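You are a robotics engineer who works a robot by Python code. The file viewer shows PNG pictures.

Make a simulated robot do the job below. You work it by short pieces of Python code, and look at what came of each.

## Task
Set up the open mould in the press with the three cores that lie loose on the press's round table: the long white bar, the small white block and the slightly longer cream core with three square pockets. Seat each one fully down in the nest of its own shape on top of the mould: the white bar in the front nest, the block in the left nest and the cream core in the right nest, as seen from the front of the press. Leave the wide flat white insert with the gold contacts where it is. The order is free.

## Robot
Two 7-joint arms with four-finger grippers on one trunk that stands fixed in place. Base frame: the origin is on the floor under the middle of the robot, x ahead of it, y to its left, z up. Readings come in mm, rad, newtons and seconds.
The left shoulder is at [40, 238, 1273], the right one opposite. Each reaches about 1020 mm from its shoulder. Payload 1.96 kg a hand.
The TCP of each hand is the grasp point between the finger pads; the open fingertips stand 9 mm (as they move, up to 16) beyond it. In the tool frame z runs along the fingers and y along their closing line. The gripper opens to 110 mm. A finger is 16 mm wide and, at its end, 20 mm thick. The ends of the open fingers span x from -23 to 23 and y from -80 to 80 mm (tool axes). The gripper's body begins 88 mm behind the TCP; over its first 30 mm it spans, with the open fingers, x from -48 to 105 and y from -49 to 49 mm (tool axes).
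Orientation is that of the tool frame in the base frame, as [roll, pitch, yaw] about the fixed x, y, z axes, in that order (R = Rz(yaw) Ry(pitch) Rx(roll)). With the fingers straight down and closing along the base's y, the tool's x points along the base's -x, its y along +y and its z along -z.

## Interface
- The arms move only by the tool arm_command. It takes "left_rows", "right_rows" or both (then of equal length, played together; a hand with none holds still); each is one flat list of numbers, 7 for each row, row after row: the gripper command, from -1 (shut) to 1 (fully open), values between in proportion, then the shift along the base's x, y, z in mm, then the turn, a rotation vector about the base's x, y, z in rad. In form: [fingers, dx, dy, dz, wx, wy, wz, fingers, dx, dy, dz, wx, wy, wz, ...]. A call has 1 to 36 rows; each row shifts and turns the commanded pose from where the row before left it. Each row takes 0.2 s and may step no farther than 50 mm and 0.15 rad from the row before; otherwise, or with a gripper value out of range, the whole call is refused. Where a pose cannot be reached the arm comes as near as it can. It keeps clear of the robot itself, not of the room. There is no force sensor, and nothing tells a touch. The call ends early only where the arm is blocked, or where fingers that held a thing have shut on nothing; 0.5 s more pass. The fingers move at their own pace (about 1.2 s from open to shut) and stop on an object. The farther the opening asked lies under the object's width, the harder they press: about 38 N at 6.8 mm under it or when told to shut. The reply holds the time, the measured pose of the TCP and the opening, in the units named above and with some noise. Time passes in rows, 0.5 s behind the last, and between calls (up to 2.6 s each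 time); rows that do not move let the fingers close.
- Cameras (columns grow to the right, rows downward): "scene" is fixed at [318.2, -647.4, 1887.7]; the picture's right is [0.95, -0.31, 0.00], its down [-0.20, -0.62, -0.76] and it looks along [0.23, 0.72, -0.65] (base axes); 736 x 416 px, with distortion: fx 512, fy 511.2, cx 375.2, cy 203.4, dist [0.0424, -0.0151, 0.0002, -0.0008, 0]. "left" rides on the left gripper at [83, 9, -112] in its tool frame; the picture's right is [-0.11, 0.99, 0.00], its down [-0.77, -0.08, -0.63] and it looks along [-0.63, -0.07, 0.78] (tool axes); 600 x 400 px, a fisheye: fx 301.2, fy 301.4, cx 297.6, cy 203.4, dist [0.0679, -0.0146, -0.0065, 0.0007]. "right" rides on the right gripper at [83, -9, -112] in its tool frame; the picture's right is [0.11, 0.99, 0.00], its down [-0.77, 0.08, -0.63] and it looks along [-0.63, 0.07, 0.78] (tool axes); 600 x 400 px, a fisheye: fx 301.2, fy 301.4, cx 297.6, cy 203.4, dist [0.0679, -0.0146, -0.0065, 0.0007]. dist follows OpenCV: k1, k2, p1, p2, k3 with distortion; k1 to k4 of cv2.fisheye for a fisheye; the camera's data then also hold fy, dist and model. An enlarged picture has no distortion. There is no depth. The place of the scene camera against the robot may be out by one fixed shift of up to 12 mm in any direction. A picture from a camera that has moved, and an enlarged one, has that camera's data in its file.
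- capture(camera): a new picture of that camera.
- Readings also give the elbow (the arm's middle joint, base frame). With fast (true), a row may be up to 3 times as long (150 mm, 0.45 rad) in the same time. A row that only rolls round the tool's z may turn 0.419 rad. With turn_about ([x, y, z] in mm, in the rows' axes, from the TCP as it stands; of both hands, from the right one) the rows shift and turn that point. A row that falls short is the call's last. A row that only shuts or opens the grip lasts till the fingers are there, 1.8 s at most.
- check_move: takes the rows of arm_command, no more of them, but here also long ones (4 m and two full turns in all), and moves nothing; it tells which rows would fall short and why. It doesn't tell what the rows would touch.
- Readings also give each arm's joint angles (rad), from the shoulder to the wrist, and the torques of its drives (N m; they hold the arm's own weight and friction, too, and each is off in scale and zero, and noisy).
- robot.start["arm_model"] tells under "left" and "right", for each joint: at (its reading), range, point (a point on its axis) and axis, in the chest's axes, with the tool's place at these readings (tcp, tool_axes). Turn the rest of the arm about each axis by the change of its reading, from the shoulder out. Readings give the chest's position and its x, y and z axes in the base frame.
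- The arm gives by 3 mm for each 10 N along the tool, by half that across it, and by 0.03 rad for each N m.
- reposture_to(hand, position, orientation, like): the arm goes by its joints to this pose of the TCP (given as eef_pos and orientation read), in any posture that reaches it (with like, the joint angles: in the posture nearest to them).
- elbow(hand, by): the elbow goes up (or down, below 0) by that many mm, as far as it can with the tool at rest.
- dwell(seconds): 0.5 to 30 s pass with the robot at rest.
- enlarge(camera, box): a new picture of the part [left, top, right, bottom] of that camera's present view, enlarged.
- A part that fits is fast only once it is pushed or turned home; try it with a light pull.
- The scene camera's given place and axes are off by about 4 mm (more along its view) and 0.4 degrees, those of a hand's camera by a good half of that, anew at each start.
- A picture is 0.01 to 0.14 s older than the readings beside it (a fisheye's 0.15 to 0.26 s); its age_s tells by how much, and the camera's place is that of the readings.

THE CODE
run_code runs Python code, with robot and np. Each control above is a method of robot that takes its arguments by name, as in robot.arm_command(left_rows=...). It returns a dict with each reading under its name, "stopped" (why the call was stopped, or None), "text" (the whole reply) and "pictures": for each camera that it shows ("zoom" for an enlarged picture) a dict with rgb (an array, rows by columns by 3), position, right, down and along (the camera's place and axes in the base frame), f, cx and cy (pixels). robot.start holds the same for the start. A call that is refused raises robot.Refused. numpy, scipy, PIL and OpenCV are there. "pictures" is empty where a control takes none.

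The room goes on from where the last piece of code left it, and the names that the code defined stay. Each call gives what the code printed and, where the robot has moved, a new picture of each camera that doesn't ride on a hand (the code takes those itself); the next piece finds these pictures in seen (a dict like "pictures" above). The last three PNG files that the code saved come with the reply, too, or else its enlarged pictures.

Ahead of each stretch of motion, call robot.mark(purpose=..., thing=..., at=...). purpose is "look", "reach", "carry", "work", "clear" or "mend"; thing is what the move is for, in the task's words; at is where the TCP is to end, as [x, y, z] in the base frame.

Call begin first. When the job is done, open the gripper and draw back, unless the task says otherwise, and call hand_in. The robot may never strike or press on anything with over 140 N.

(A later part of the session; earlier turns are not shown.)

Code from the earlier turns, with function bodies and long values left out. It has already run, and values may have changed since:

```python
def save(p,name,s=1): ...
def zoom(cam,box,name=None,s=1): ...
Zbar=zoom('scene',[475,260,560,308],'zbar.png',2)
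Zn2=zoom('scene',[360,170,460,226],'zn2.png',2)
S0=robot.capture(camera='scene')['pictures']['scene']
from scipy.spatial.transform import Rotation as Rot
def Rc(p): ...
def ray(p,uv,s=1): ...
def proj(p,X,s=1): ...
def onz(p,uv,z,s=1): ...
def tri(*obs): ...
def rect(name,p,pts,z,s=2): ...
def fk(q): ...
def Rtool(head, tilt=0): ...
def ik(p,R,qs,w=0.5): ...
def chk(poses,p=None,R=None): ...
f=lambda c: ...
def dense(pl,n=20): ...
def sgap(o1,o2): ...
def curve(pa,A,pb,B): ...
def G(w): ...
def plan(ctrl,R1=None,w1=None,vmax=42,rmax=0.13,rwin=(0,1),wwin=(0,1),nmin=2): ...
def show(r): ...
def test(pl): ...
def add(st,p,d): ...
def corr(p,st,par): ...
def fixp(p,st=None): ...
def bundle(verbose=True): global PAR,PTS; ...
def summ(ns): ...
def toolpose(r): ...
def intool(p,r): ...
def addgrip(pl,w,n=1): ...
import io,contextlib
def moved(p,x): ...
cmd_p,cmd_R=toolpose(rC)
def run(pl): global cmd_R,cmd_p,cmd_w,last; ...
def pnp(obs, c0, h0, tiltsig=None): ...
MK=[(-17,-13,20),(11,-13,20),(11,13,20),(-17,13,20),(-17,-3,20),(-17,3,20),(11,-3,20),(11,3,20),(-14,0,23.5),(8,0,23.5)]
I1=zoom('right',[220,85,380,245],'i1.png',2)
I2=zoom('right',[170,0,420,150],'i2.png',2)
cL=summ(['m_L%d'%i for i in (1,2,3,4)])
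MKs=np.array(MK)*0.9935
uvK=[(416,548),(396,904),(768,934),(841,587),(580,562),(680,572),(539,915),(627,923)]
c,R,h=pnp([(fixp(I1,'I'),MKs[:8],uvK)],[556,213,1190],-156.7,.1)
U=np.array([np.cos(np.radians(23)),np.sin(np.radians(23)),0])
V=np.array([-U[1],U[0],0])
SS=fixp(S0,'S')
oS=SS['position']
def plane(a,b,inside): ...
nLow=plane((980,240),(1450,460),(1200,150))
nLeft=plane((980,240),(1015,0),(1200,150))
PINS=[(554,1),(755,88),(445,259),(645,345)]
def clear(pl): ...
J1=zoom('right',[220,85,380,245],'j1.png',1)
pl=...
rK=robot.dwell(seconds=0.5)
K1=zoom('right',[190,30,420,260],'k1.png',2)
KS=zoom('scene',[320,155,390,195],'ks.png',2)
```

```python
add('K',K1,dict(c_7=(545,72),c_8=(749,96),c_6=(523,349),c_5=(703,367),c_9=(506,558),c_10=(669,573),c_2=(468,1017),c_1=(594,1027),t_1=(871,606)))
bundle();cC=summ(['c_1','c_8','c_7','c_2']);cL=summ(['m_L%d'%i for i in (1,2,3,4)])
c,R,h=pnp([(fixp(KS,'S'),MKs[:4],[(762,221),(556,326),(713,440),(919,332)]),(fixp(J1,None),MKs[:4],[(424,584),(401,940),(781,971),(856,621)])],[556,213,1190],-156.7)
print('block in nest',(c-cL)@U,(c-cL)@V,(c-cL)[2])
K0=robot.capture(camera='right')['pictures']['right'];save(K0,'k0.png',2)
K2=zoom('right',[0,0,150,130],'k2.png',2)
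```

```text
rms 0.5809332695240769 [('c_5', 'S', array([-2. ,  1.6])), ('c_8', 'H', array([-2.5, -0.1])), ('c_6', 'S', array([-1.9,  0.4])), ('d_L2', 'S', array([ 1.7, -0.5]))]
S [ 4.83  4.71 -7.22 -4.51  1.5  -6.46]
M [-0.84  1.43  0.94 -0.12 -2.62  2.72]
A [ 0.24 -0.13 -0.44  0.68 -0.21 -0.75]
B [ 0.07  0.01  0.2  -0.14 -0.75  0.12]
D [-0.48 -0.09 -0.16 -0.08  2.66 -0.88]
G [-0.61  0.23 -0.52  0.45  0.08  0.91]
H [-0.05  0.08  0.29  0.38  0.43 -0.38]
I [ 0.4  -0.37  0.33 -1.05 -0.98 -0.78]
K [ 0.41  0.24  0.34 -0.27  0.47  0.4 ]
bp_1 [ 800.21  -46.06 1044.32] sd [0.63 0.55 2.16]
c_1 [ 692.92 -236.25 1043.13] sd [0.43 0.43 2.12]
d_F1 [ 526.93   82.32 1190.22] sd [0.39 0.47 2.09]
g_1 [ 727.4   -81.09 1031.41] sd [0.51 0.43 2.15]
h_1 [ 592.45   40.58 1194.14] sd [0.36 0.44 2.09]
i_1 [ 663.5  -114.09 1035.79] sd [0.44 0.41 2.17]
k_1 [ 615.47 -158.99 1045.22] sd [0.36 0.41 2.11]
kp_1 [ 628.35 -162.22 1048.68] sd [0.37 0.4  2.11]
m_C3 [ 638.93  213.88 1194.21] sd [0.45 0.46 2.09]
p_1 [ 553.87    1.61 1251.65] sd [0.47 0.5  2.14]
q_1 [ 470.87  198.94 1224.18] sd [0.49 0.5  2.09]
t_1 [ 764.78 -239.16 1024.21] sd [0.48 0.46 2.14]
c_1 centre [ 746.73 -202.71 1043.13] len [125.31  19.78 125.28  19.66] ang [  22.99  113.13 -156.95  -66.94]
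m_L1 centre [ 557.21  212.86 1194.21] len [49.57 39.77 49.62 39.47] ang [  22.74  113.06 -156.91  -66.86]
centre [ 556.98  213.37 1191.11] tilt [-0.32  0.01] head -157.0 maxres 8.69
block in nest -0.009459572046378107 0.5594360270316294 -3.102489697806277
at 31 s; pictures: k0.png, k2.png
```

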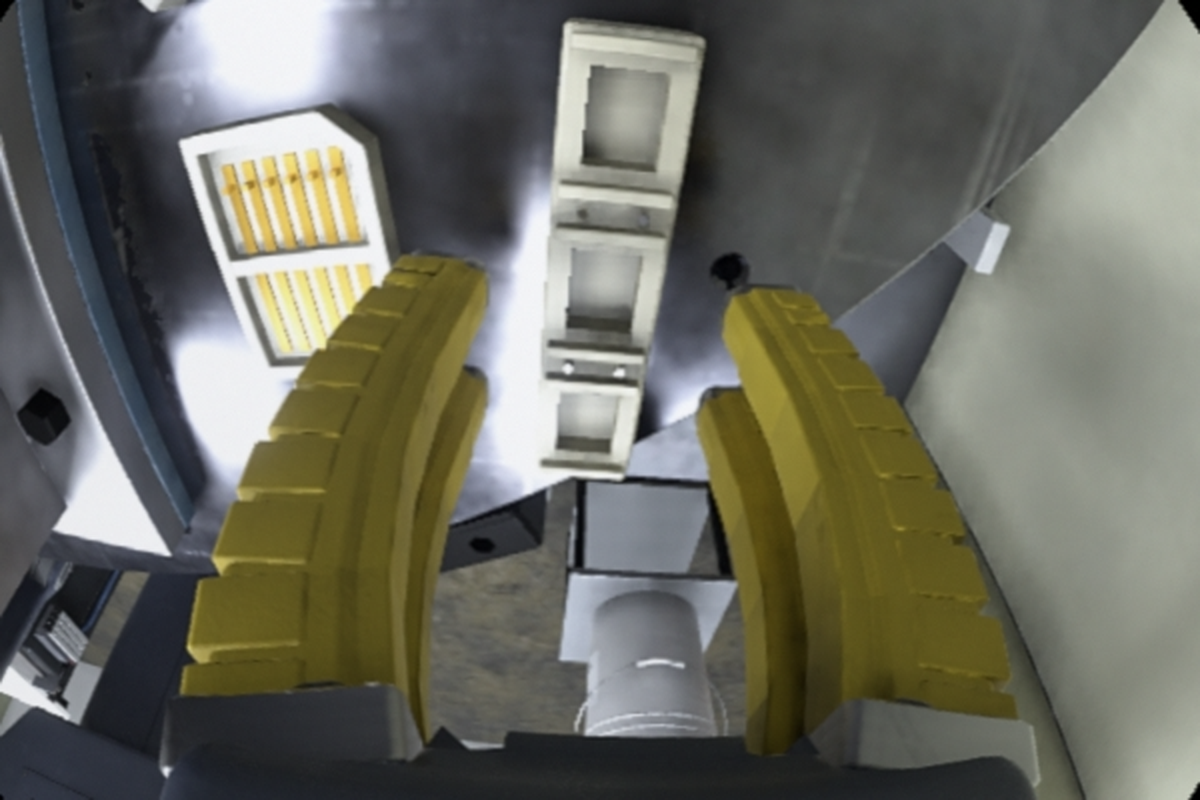

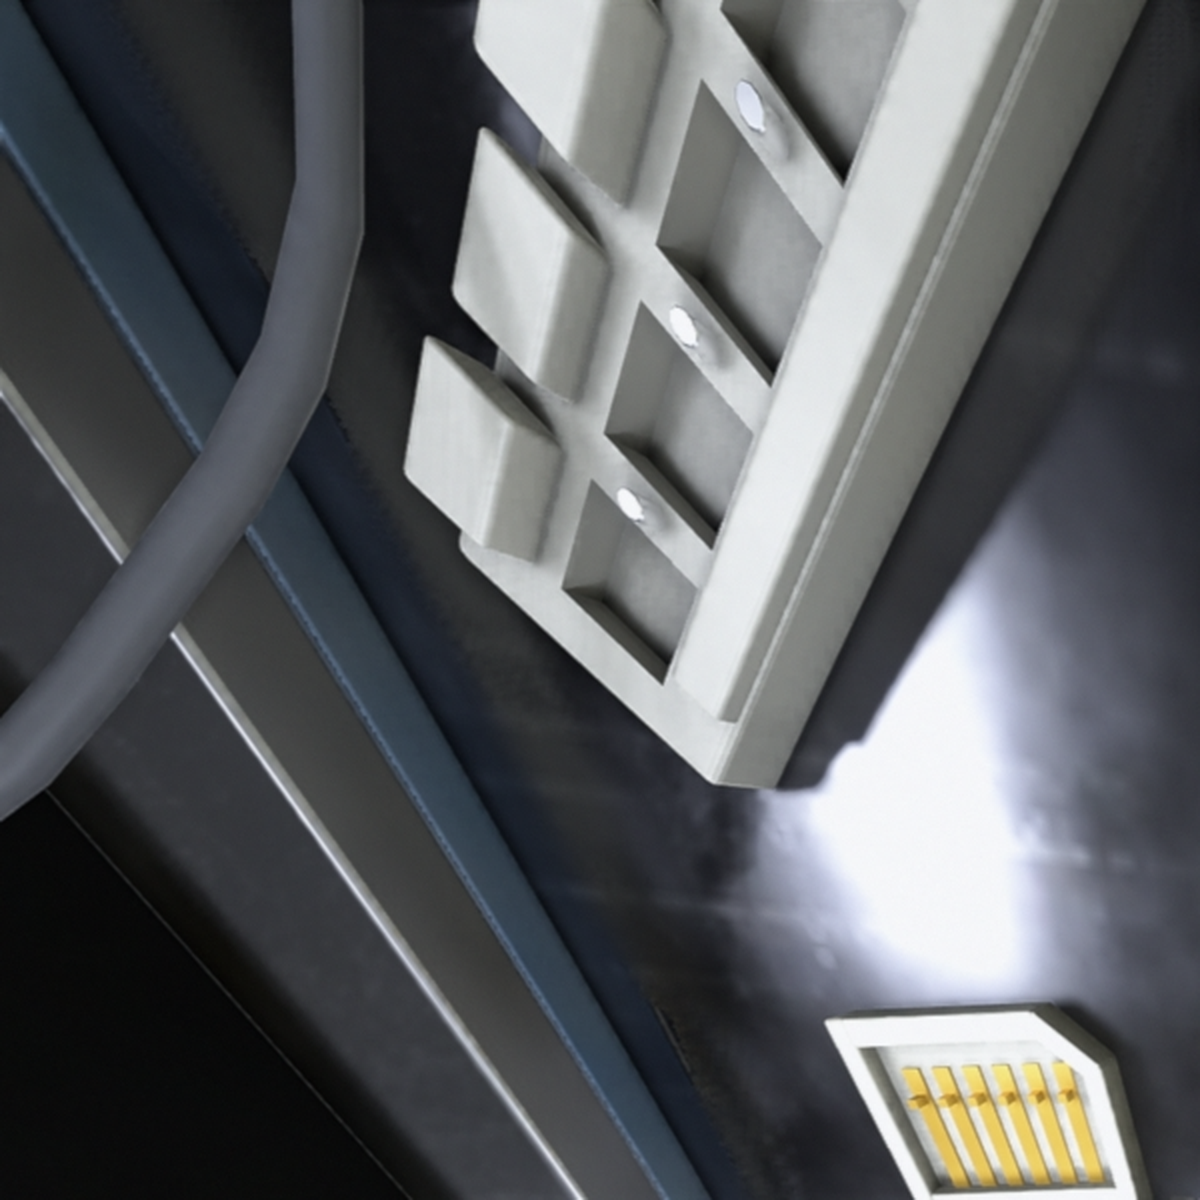

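```python
add('K',K2,dict(bp_1=(629,503),bp_2=(682,326),bp_3=(749,103)))
robot.mark(purpose='reach',thing='cream core with three square pockets',at=[747,-202,1042])
rL=run(addgrip(plan([[747.3,-201.8,1041.5]],vmax=15),0))
L1=zoom('right',[180,60,420,300],'l1.png',2)
LS=zoom('scene',[480,310,590,372],'ls.png',2)
```

```text
t 33.3 stopped None pos [747.6, -202.1, 1043.8] err [ 0.3 -0.3  2.3] rot err mrad [ 5.01 -0.05 -2.42] gap 28.5
  q [1.527, 0.421, -1.48, 1.091, -2.285, 1.974, -0.384] tau [39.72, -0.04, 11.69, 2.38, 0.16, -0.38, 0.14] elbow [458.2, -390.0, 1259.2]
at 33 s; pictures: scene, l1.png, ls.png
```

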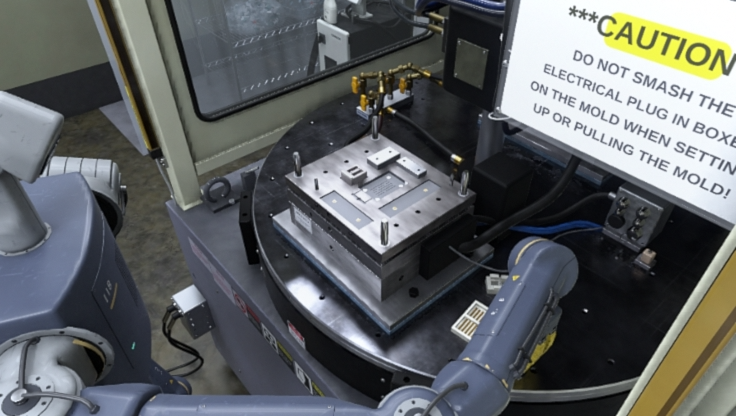

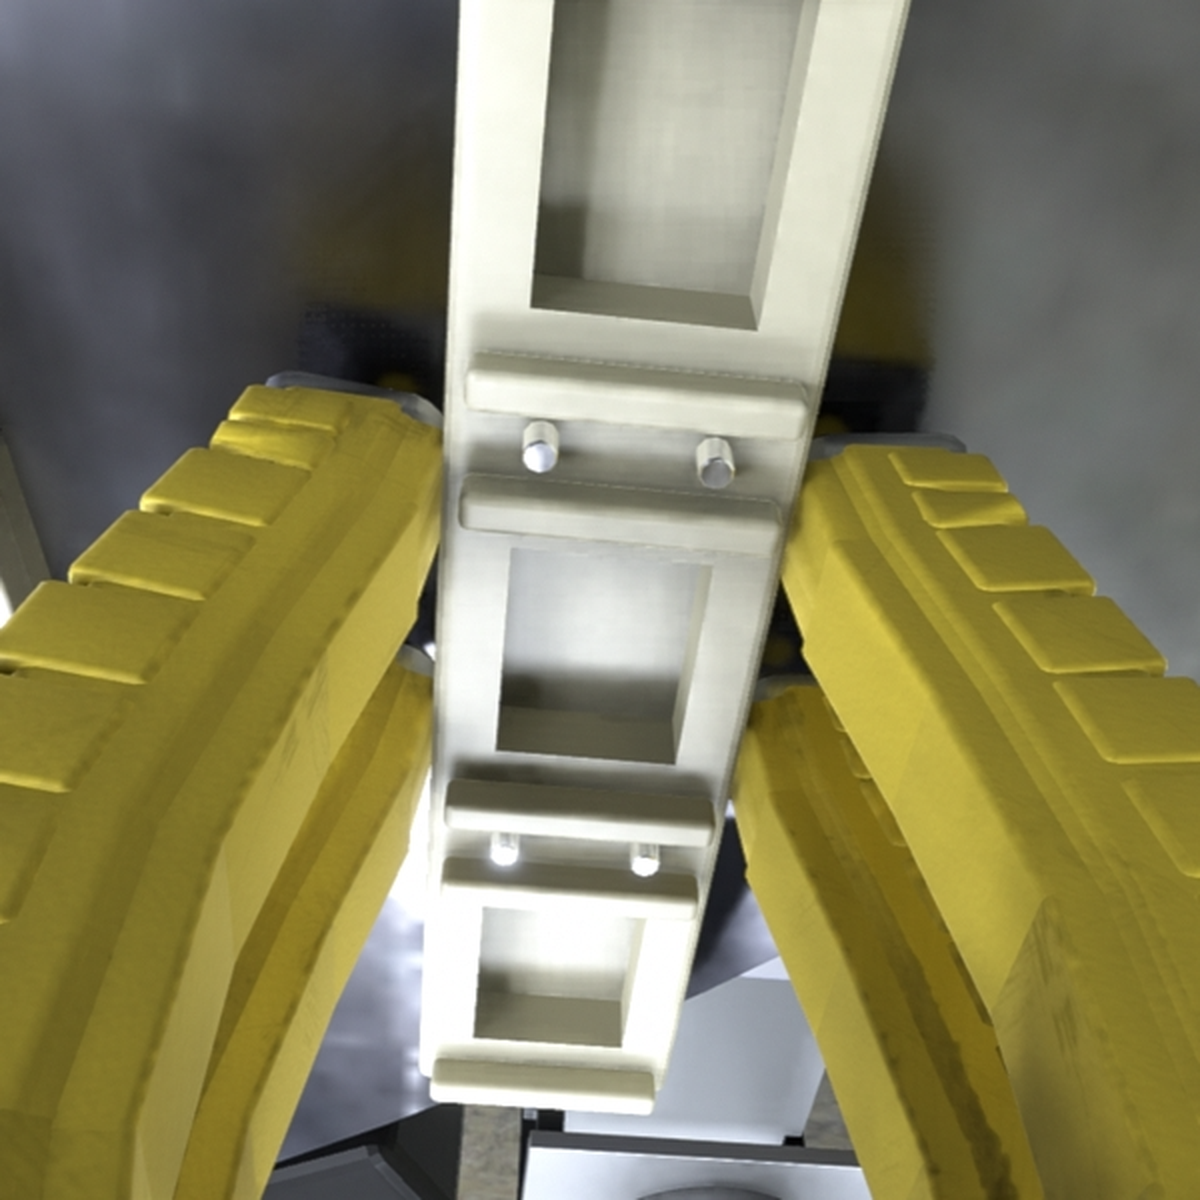

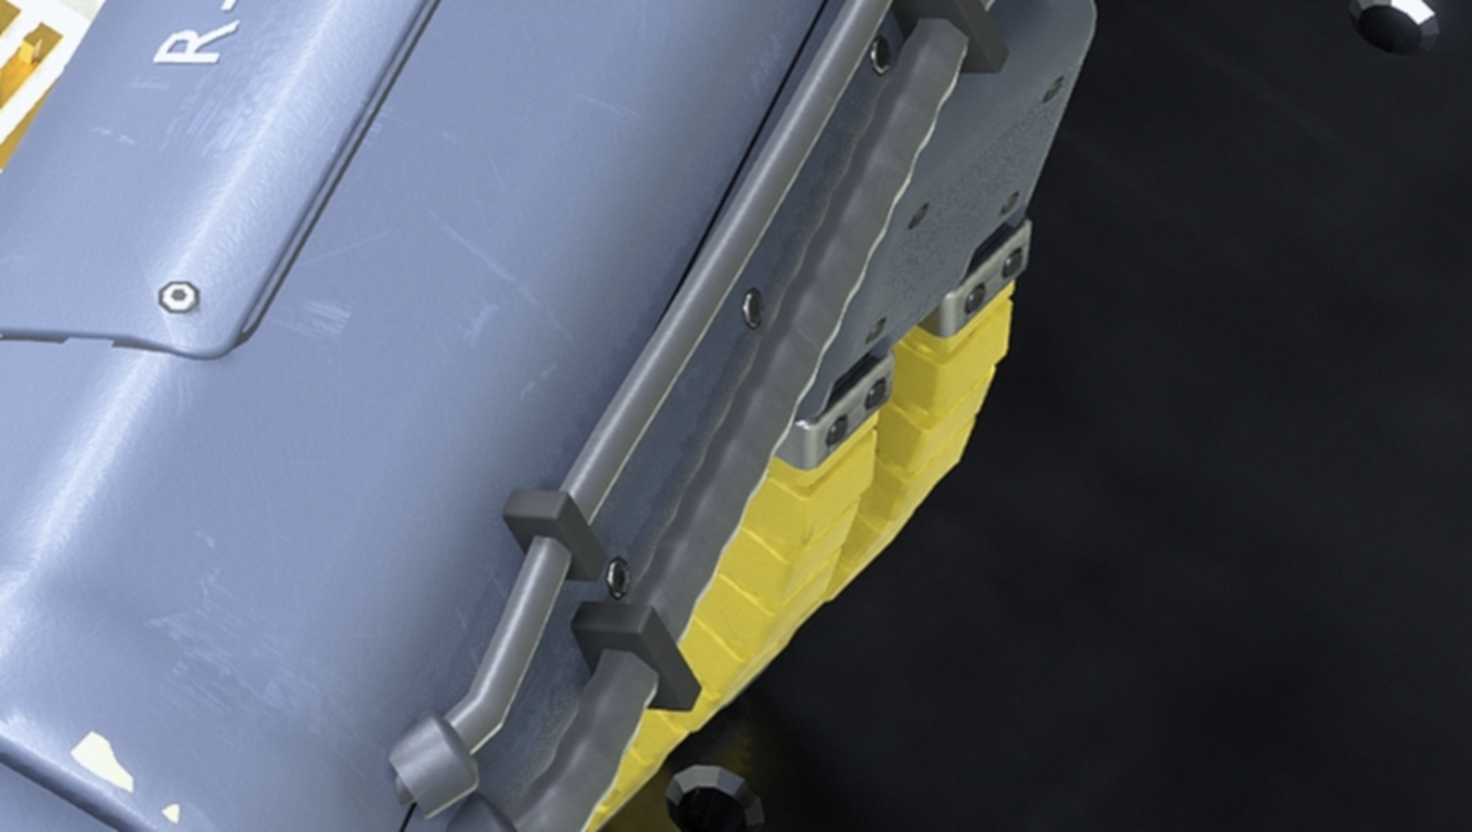

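```python
with contextlib.redirect_stdout(io.StringIO()): bundle()
cR=summ(['m_R%d'%i for i in (1,2,3,4)]);t=cR+[0.9,1.2,0]
robot.mark(purpose='carry',thing='cream core with three square pockets',at=[float(t[0]),float(t[1]),1208])
pl=plan([[747.3,-202,1110],[695,-198,1165],[628,-115,1290],[643,60,1290],[t[0],t[1],1272],[t[0],t[1],1225]],Rtool(-157.05),vmax=32);test(pl);clear(pl)
run(pl);rM=robot.dwell(seconds=0.5);show(rM)
M0=robot.capture(camera='right')['pictures']['right'];save(M0,'m0.png',2)
M1=zoom('right',[190,0,420,200],'m1.png',2)
M2=zoom('right',[200,120,400,320],'m2.png',2)
```

```text
m_R1 centre [ 649.41  110.18 1194.02] len [149.21  37.52 149.24  37.45] ang [  22.93  112.95 -157.04  -67.01]
21 rows every row is in reach
[[ 747. -202. 1047.  108.  280.]
 [ 747. -202. 1062.   96.  280.]
 [ 744. -202. 1087.   76.  277.]
 [ 735. -201. 1117.   57.  271.]
 [ 717. -199. 1142.   45.  258.]
 [ 699. -192. 1165.   33.  241.]
 [ 683. -180. 1189.   19.  223.]
 [ 670. -166. 1213.    3.  203.]
 [ 657. -150. 1236.  -13.  183.]
 [ 646. -131. 1257.  -29.  161.]
 [ 639. -106. 1273.  -36.  136.]
 [ 635.  -77. 1284.  -18.  112.]
 [ 634.  -47. 1289.  -18.   94.]
 [ 636.  -16. 1290.   -8.   84.]
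 [ 639.   14. 1289.    5.   86.]
 [ 642.   45. 1288.   19.   98.]
 [ 645.   75. 1284.   33.  110.]
 [ 649.  101. 1269.   44.  107.]
 [ 650.  110. 1245.   48.  107.]
 [ 650.  111. 1230.   49.  107.]
 [ 650.  111. 1225.   49.  107.]]
t 37.9 stopped None pos [649.2, 109.7, 1223.8] err [-1.11 -1.68 -1.2 ] rot err mrad [ 5.01 -0.05 -1.55] gap 27.5
  q [1.796, -0.073, -1.443, 0.991, -2.234, 2.231, -0.103] tau [41.4, 2.03, 13.19, 0.87, 0.31, -0.24, 0.17] elbow [468.9, -174.0, 1376.4]
t 38.4 stopped None pos [649.0, 109.8, 1223.8] err [-1.31 -1.58 -1.2 ] rot err mrad [ 4.23  1.79 -1.55] gap 27.5
  q [1.796, -0.075, -1.443, 0.99, -2.234, 2.231, -0.103] tau [41.97, 1.99, 12.55, 1.08, 0.19, -0.26, 0.11] elbow [468.9, -174.0, 1376.4]
at 38 s; pictures: scene, m0.png, m1.png, m2.png
```

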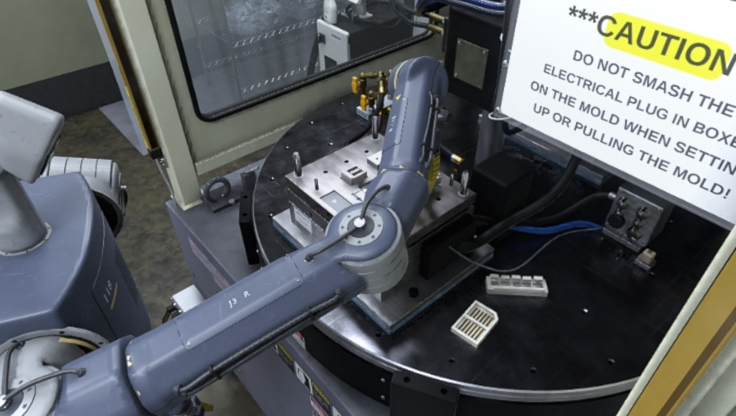

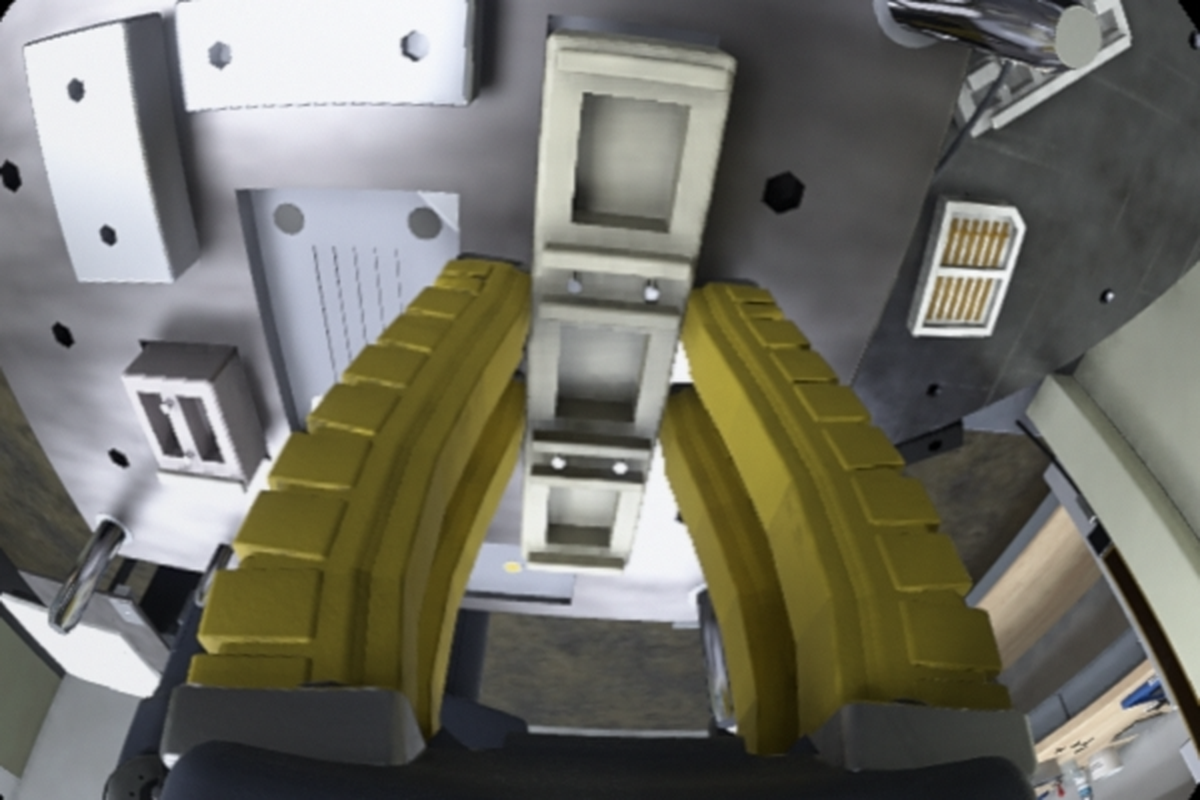

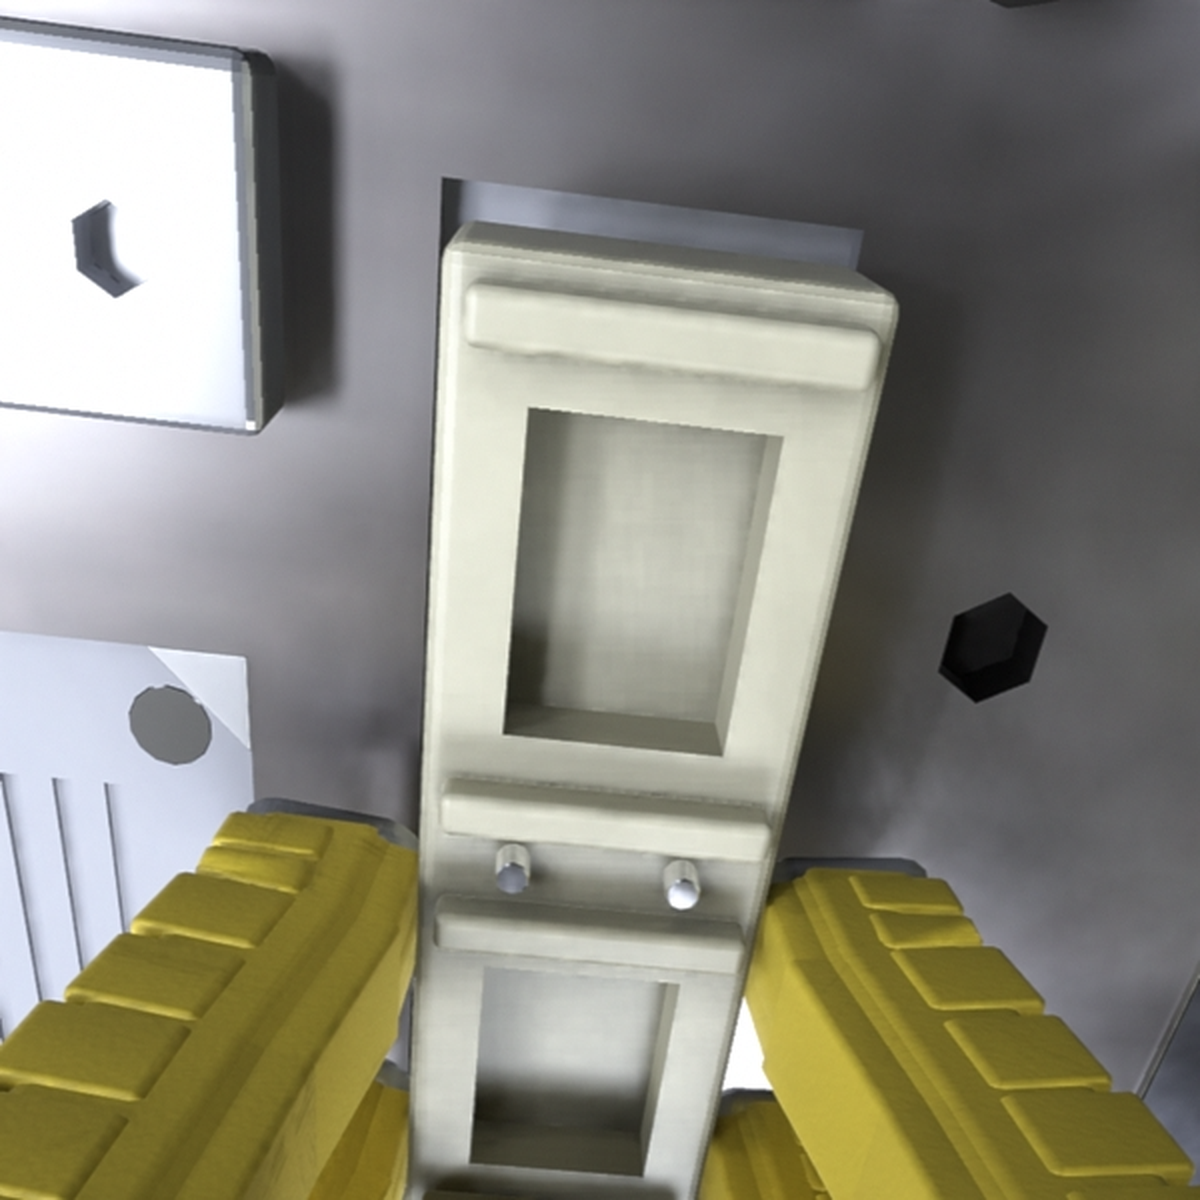

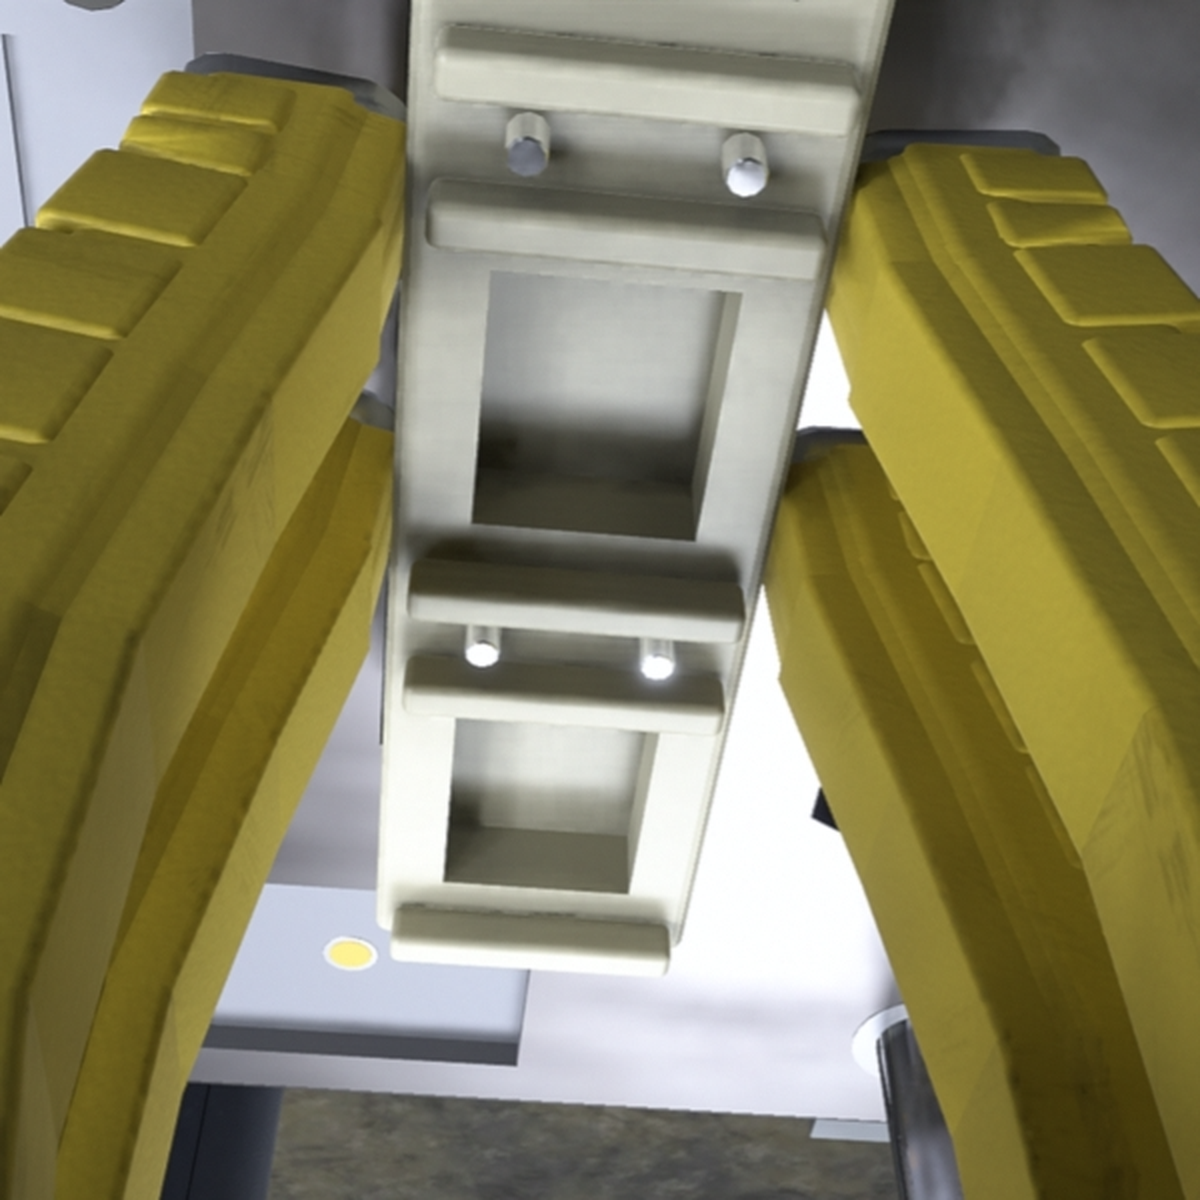

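```python
add('N',M1,dict(m_R3=(442,177),m_R2=(864,230),h_3=(993,648),m_C2=(246,657)))
add('S',Zn2,dict(m_C2=(711,194)))
add('N',M2,dict(d_F1=(350,953),m_F1=(517,1066),m_R4=(379,743)))
bundle();cR=summ(['m_R%d'%i for i in (1,2,3,4)]);cC=summ(['c_1','c_8','c_7','c_2'])
e=PTS['c_1']+PTS['c_2']-PTS['c_7']-PTS['c_8'];hC=np.degrees(np.arctan2(e[1],e[0]));RC=Rot.from_euler('z',hC,degrees=True).as_matrix()
MC={n:RC.T@(PTS[n]-cC)+[0,0,18] for n in PTS if n.startswith('c_')}
ob=[(fixp(M1,'N'),[MC[n] for n in ('c_7','c_8','c_6','c_5','c_9','c_10')],[(528,407),(784,437),(503,734),(723,756),(484,968),(679,984)]),(fixp(M2,'N'),[MC[n] for n in ('c_9','c_10','c_2','c_1')],[(491,271),(743,293),(443,881),(628,893)])]
for ts in (None,.1):
    c,R,h=pnp(ob,[649,110,1205],-157,ts);print('offset u v z',(c-cR)@U,(c-cR)@V,(c-cR)[2])
print(proj(fixp(M1,'N'),np.array([(-73,-17,0),(-73,17,0),(-73,-17,18),(-73,17,18)])@R.T+c,2))
M3=zoom('right',[45,155,145,255],'m3.png',2)
M4=zoom('right',[455,0,575,110],'m4.png',2)
```

```text
rms 0.5883260288462406 [('c_5', 'S', array([-2. ,  1.6])), ('c_8', 'H', array([-2.4, -0.1])), ('c_6', 'S', array([-2. ,  0.3])), ('c_9', 'H', array([1.7, 0.1]))]
S [ 4.78  4.8  -7.04 -4.83  1.41 -6.64]
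M [-0.62  1.48  1.08  0.7  -2.91  2.51]
A [ 0.27 -0.13 -0.48  0.57 -0.36 -0.57]
B [ 0.07  0.06  0.19 -0.05 -0.77  0.25]
D [-0.45 -0.1  -0.13 -0.24  2.43 -0.81]
G [-0.39  0.48 -0.61  1.05 -0.04  0.77]
H [-0.06  0.05  0.32  0.41 -0.26 -0.38]
I [ 0.58 -0.1   0.21 -0.47 -1.44 -0.92]
K [ 0.62  0.31  0.54  0.55 -0.38  0.48]
N [-0.66 -0.59 -0.01 -1.01  0.7  -0.18]
bp_1 [ 800.65  -45.98 1043.92] sd [0.55 0.46 2.12]
c_1 [ 693.21 -236.3  1042.79] sd [0.41 0.42 2.09]
d_F1 [ 527.16   82.52 1189.85] sd [0.37 0.42 2.07]
g_1 [ 727.75  -81.04 1031.03] sd [0.48 0.4  2.12]
h_1 [ 592.74   40.81 1193.73] sd [0.34 0.4  2.07]
i_1 [ 663.77 -114.09 1035.45] sd [0.42 0.39 2.15]
k_1 [ 615.69 -159.04 1044.95] sd [0.34 0.39 2.09]
kp_1 [ 628.58 -162.26 1048.41] sd [0.35 0.39 2.1 ]
m_C2 [ 663.24  157.45 1193.83] sd [0.43 0.45 2.07]
p_1 [ 554.11    1.76 1251.35] sd [0.45 0.48 2.13]
q_1 [ 471.11  199.1  1223.83] sd [0.47 0.49 2.07]
t_1 [ 765.13 -239.22 1023.85] sd [0.45 0.44 2.11]
m_R1 centre [ 649.79  110.45 1193.83] len [149.45  37.72 149.38  37.54] ang [  22.93  113.03 -157.    -67.08]
c_1 centre [ 747.06 -202.74 1042.79] len [125.4   19.8  125.38  19.68] ang [  22.98  113.13 -156.96  -66.93]
centre [ 650.04  110.23 1205.61] tilt [-0.15  0.05] head -156.99 maxres 1.51
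offset u v z 0.14312030576501694 -0.29840033045031866 11.772634115894107
centre [ 650.04  110.18 1205.58] tilt [-0.01  0.02] head -156.99 maxres 1.52
offset u v z 0.12197926391134079 -0.3422096968668437 11.747980616686164
[[457.26 212.27]
 [865.61 263.51]
 [441.1  231.82]
 [910.14 290.2 ]]
at 38 s; pictures: m3.png, m4.png
```

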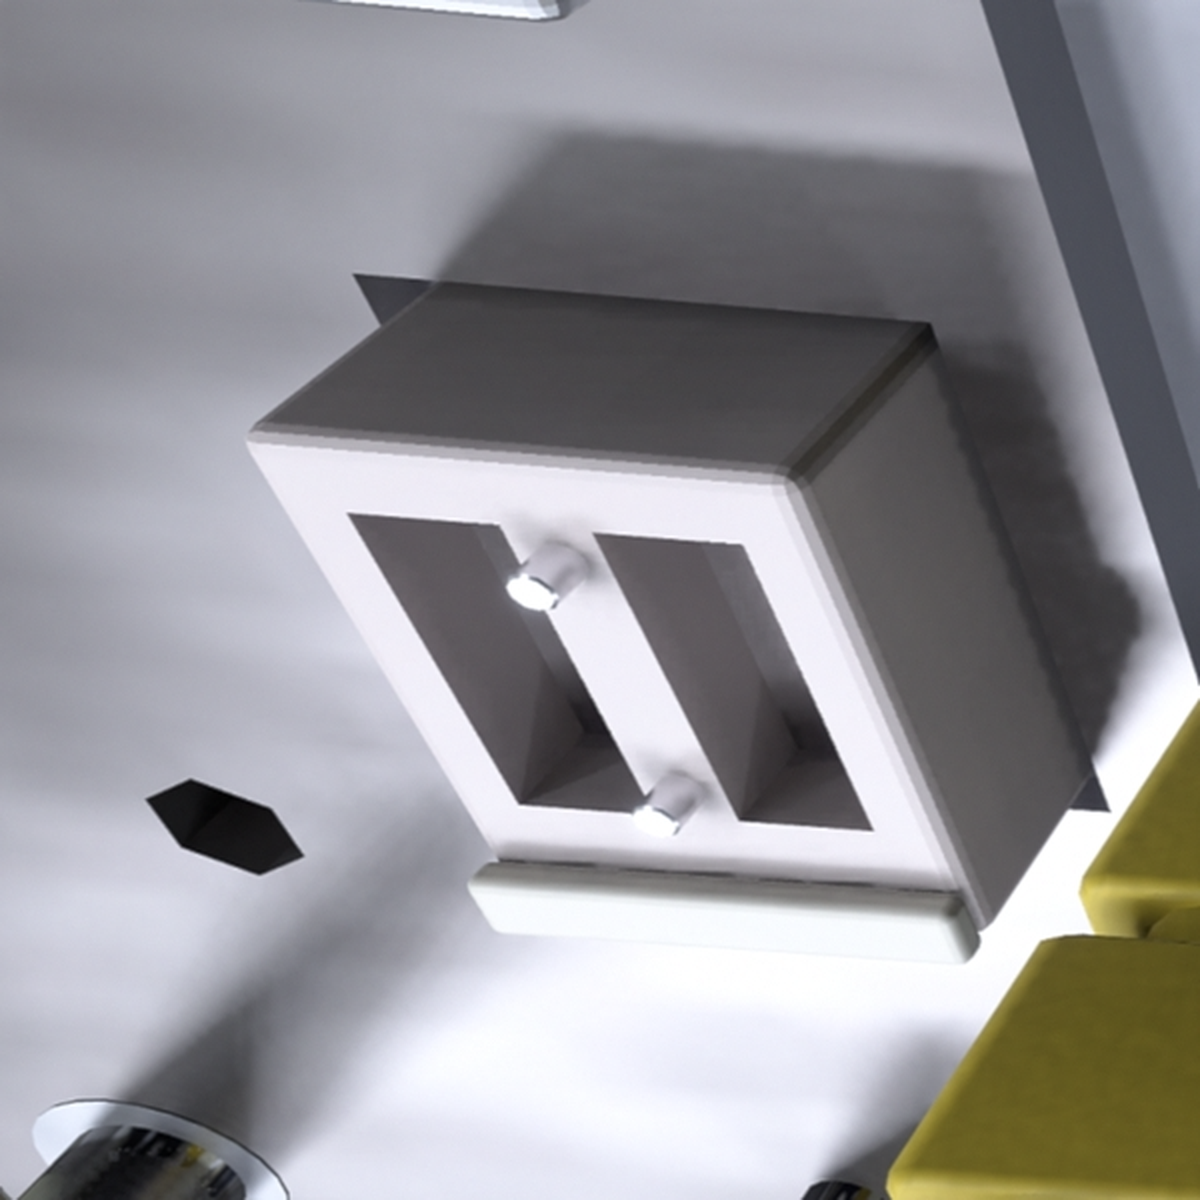

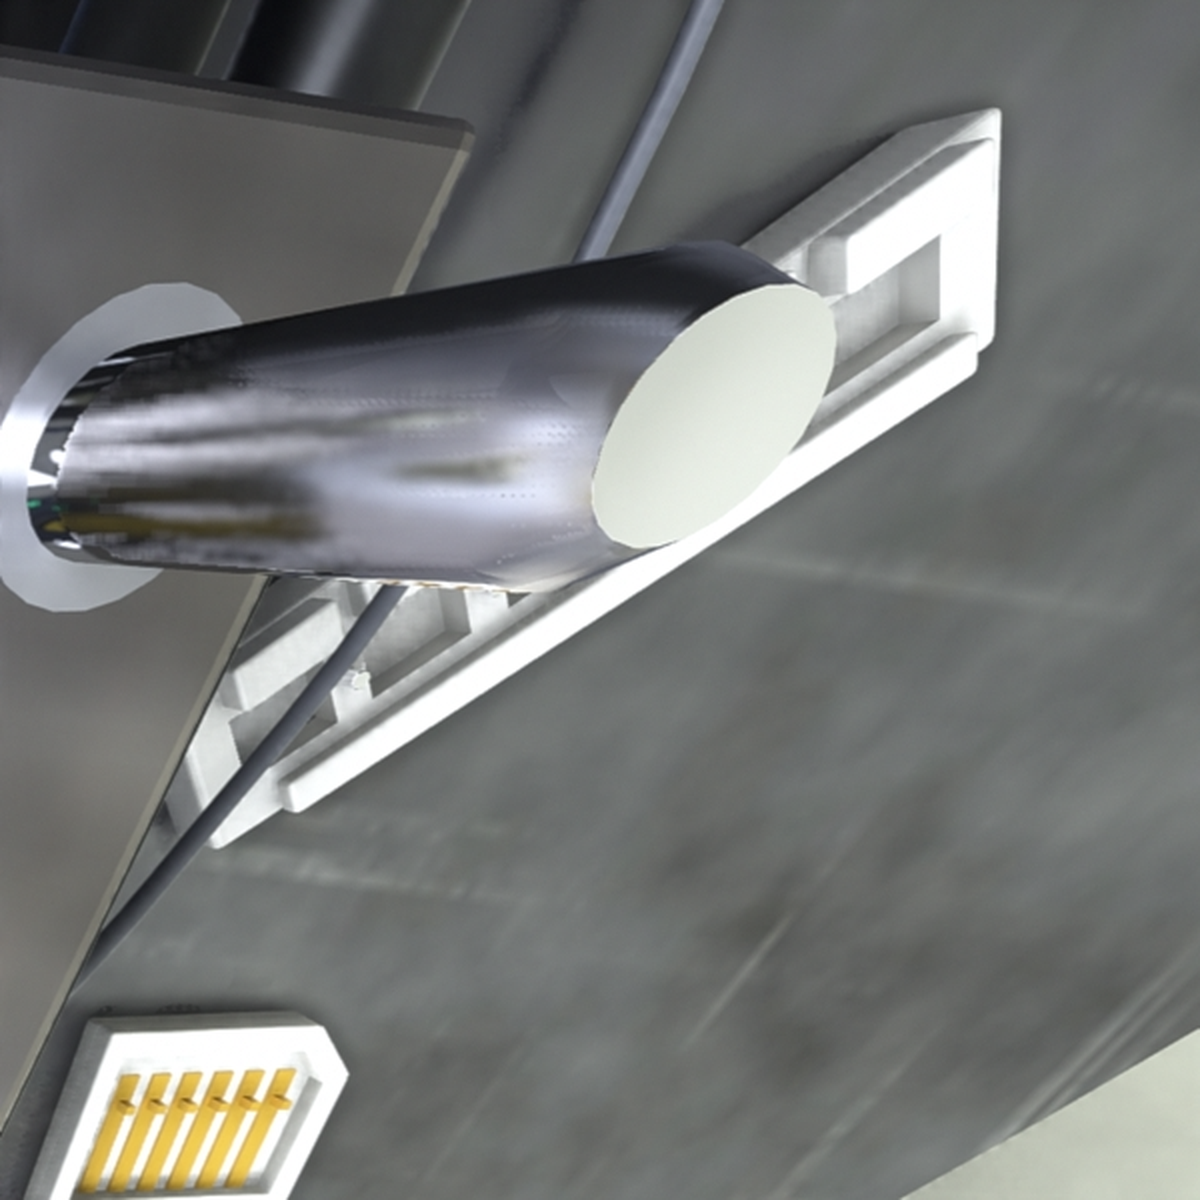

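```python
cL=summ(['m_L%d'%i for i in (1,2,3,4)])
c,R,h=pnp([(fixp(KS,'S'),MKs[:4],[(762,221),(556,326),(713,440),(919,332)]),(fixp(M3,'N'),MKs[:4],[(346,513),(520,804),(875,830),(745,545)])],[556,213,1190],-156.7)
print('block in nest',(c-cL)@U,(c-cL)@V,(c-cL)[2])
robot.mark(purpose='carry',thing='cream core with three square pockets',at=[650,111,1207])
run(plan([cmd_p+[-0.3,0.1,-19.5]],vmax=6));rO=robot.dwell(seconds=0.5);show(rO)
O1=zoom('right',[190,0,420,200],'o1.png',2)
O2=zoom('right',[200,120,400,320],'o2.png',2)
```

```text
m_L1 centre [ 557.47  213.05 1193.83] len [49.55 39.81 49.6  39.48] ang [  22.68  113.07 -156.94  -66.86]
centre [ 557.89  212.61 1190.94] tilt [-0.2   0.25] head -157.23 maxres 1.39
block in nest 0.2120269835090539 -0.5689513526292602 -2.8895582541031217
t 39.7 stopped None pos [648.5, 110.2, 1209.8] err [-1.51 -1.28  4.3 ] rot err mrad [ 5.01 -0.05 -1.55] gap 28.0
  q [1.761, -0.068, -1.421, 1.014, -2.274, 2.232, -0.089] tau [36.39, 0.09, 10.14, 1.63, 0.26, -0.39, 0.26] elbow [471.5, -174.8, 1362.8]
t 40.2 stopped None pos [648.5, 110.2, 1209.7] err [-1.51 -1.28  4.2 ] rot err mrad [ 5.01 -0.05 -1.55] gap 28.6
  q [1.761, -0.068, -1.421, 1.016, -2.274, 2.232, -0.089] tau [37.06, 1.67, 10.12, 1.67, 0.18, -0.29, 0.13] elbow [471.5, -174.8, 1362.8]
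at 40 s; pictures: scene, o1.png, o2.png
```

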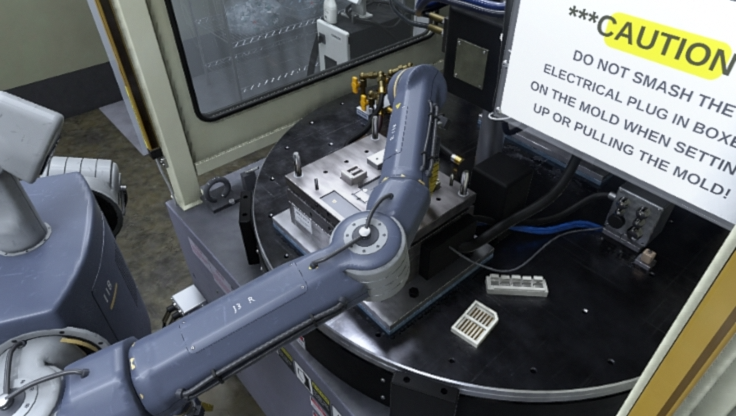

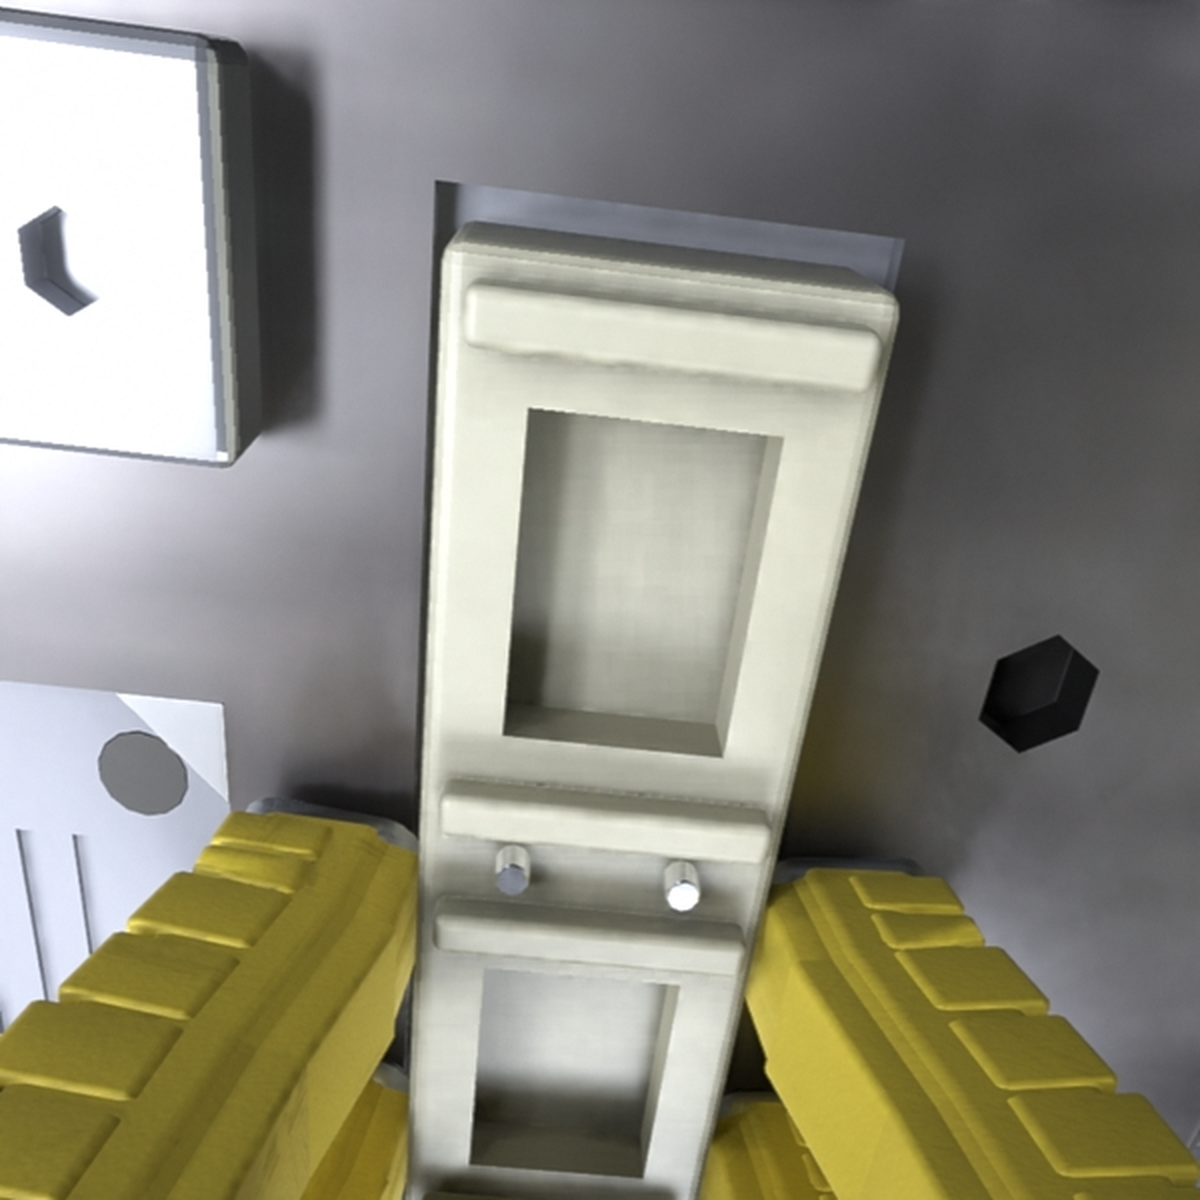

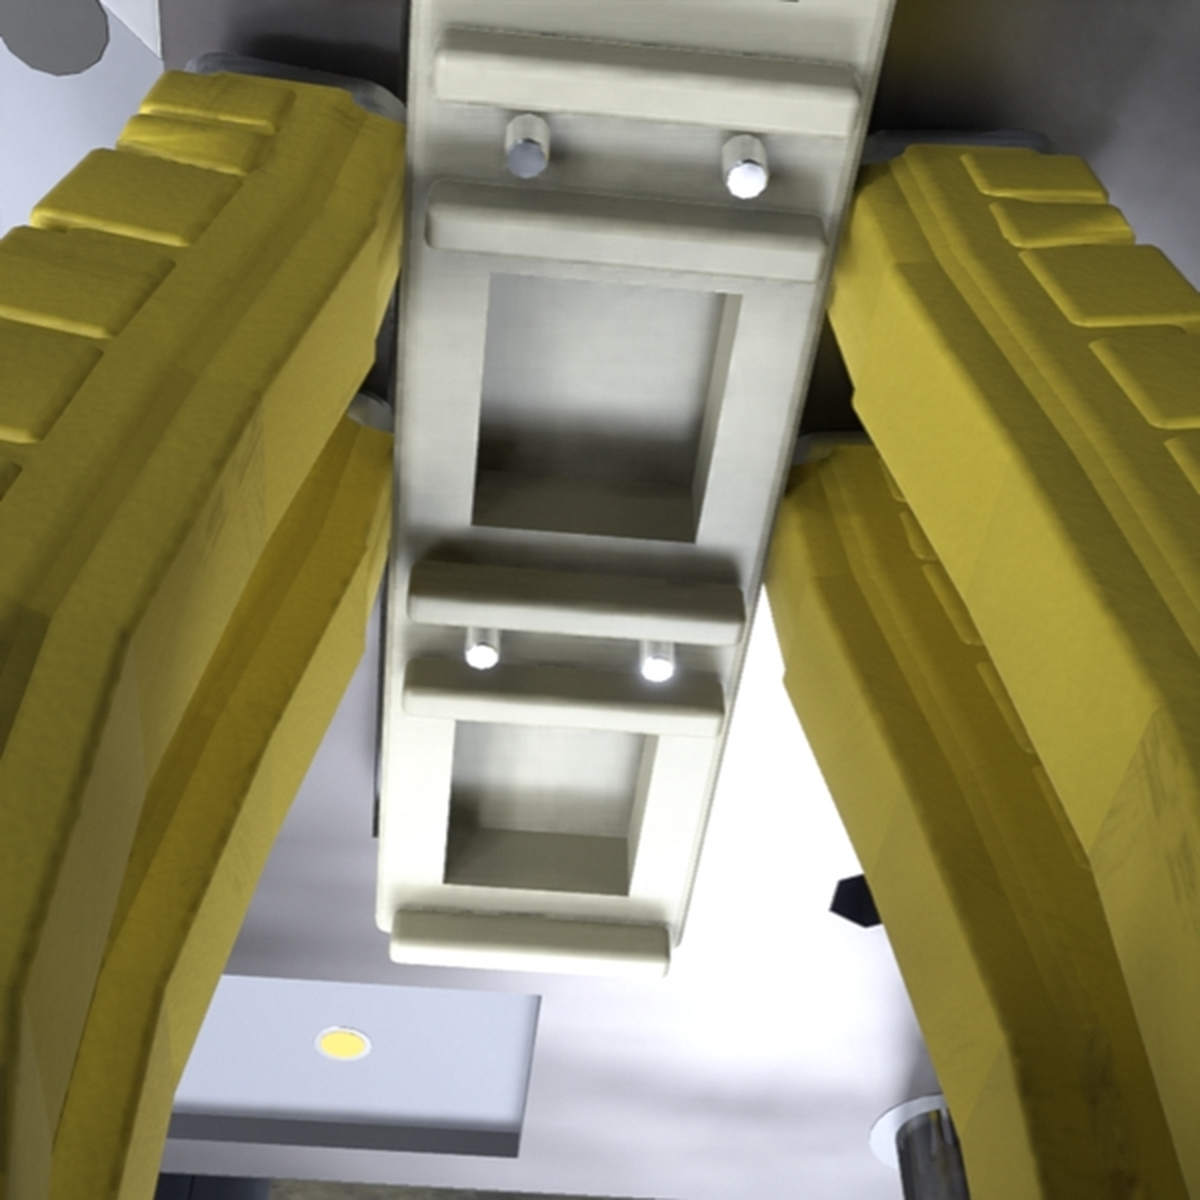

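```python
add('O',O1,dict(m_R3=(435,180),m_R2=(906,239),h_3=(1039,693),m_C2=(224,704)))
add('O',O2,dict(d_F1=(343,1043),m_F1=(519,1158),m_F2=(542,995),m_R4=(373,836)))
with contextlib.redirect_stdout(io.StringIO()): bundle()
cR=summ(['m_R%d'%i for i in (1,2,3,4)]);cF=summ(['m_F%d'%i for i in (1,2,3,4)])
ob=[(fixp(O1,'O'),[MC[n] for n in ('c_7','c_8','c_6','c_5','c_9','c_10')],[(528,407),(784,437),(503,735),(723,758),(484,969),(679,985)]),(fixp(O2,'O'),[MC[n] for n in ('c_9','c_10','c_2','c_1')],[(491,273),(743,295),(443,883),(628,896)])]
c,R,h=pnp(ob,[649,110,1192],-157);print('offset u v',(c-cR)@U,(c-cR)@V,'top above nest floor',c[2]+18-PTS['d_R1'][2],'top above table before',PTS['c_1'][2]-PTS['t_1'][2],'blk',PTS['k_1'][2]-PTS['t_1'][2])
BP=np.array([PTS['bp_%d'%i] for i in (1,2,3,4)]);print(BP)
ZB=fixp(Zbar,'S');KK=fixp(K2,'K')
for a,b in [((274,357),(562,588)),((411,363),(593,478)),((462,366),(604,435)),((598,372),(640,299)),((649,374),(655,245)),((787,381),(703,78))]: print(tri((ZB,a,2),(KK,b,2)))
print(tri((ZB,(1163,399),2),(fixp(M4,'N'),(941,235),2)))
print('tooth',tri((ZB,(267,243),2),(KK,(403,470),2)),tri((ZB,(453,263),2),(KK,(452,293),2)))
```

```text
m_R1 centre [ 649.87  110.22 1194.16] len [149.52  37.87 149.46  37.56] ang [  22.87  112.99 -157.02  -67.11]
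m_F1 centre [ 512.26  117.9  1194.16] len [ 39.68 128.52  39.69 128.43] ang [  22.99  112.88 -156.89  -67.11]
centre [ 649.48  110.36 1191.63] tilt [0.   0.17] head -157.07 maxres 1.55
offset u v -0.30955755894182063 0.27434513567326746 top above nest floor 19.47512979787348 top above table before 18.963400748538334 blk 21.11767570861798
[[ 800.74  -46.13 1043.96]
 [ 821.95  -54.62 1043.96]
 [ 843.34  -63.19 1043.96]
 [ 864.6   -71.72 1043.96]]
(array([ 785.01,  -32.45, 1039.97]), [0.02, 0.02])
(array([ 800.57,  -38.78, 1040.06]), [0.07, 0.07])
(array([ 806.07,  -41.44, 1040.58]), [0.04, 0.04])
(array([ 821.7 ,  -47.4 , 1040.32]), [0.04, 0.04])
(array([ 827.33,  -49.9 , 1040.64]), [0.04, 0.04])
(array([ 843.01,  -56.21, 1040.48]), [0.01, 0.01])
(array([ 885.06,  -73.52, 1040.65]), [0.27, 0.27])
tooth (array([ 789.2 ,  -20.62, 1046.87]), [0.04, 0.04]) (array([ 810.38,  -29.79, 1045.48]), [0.02, 0.02])
at 40 s; pictures: none, as the robot has not moved
```

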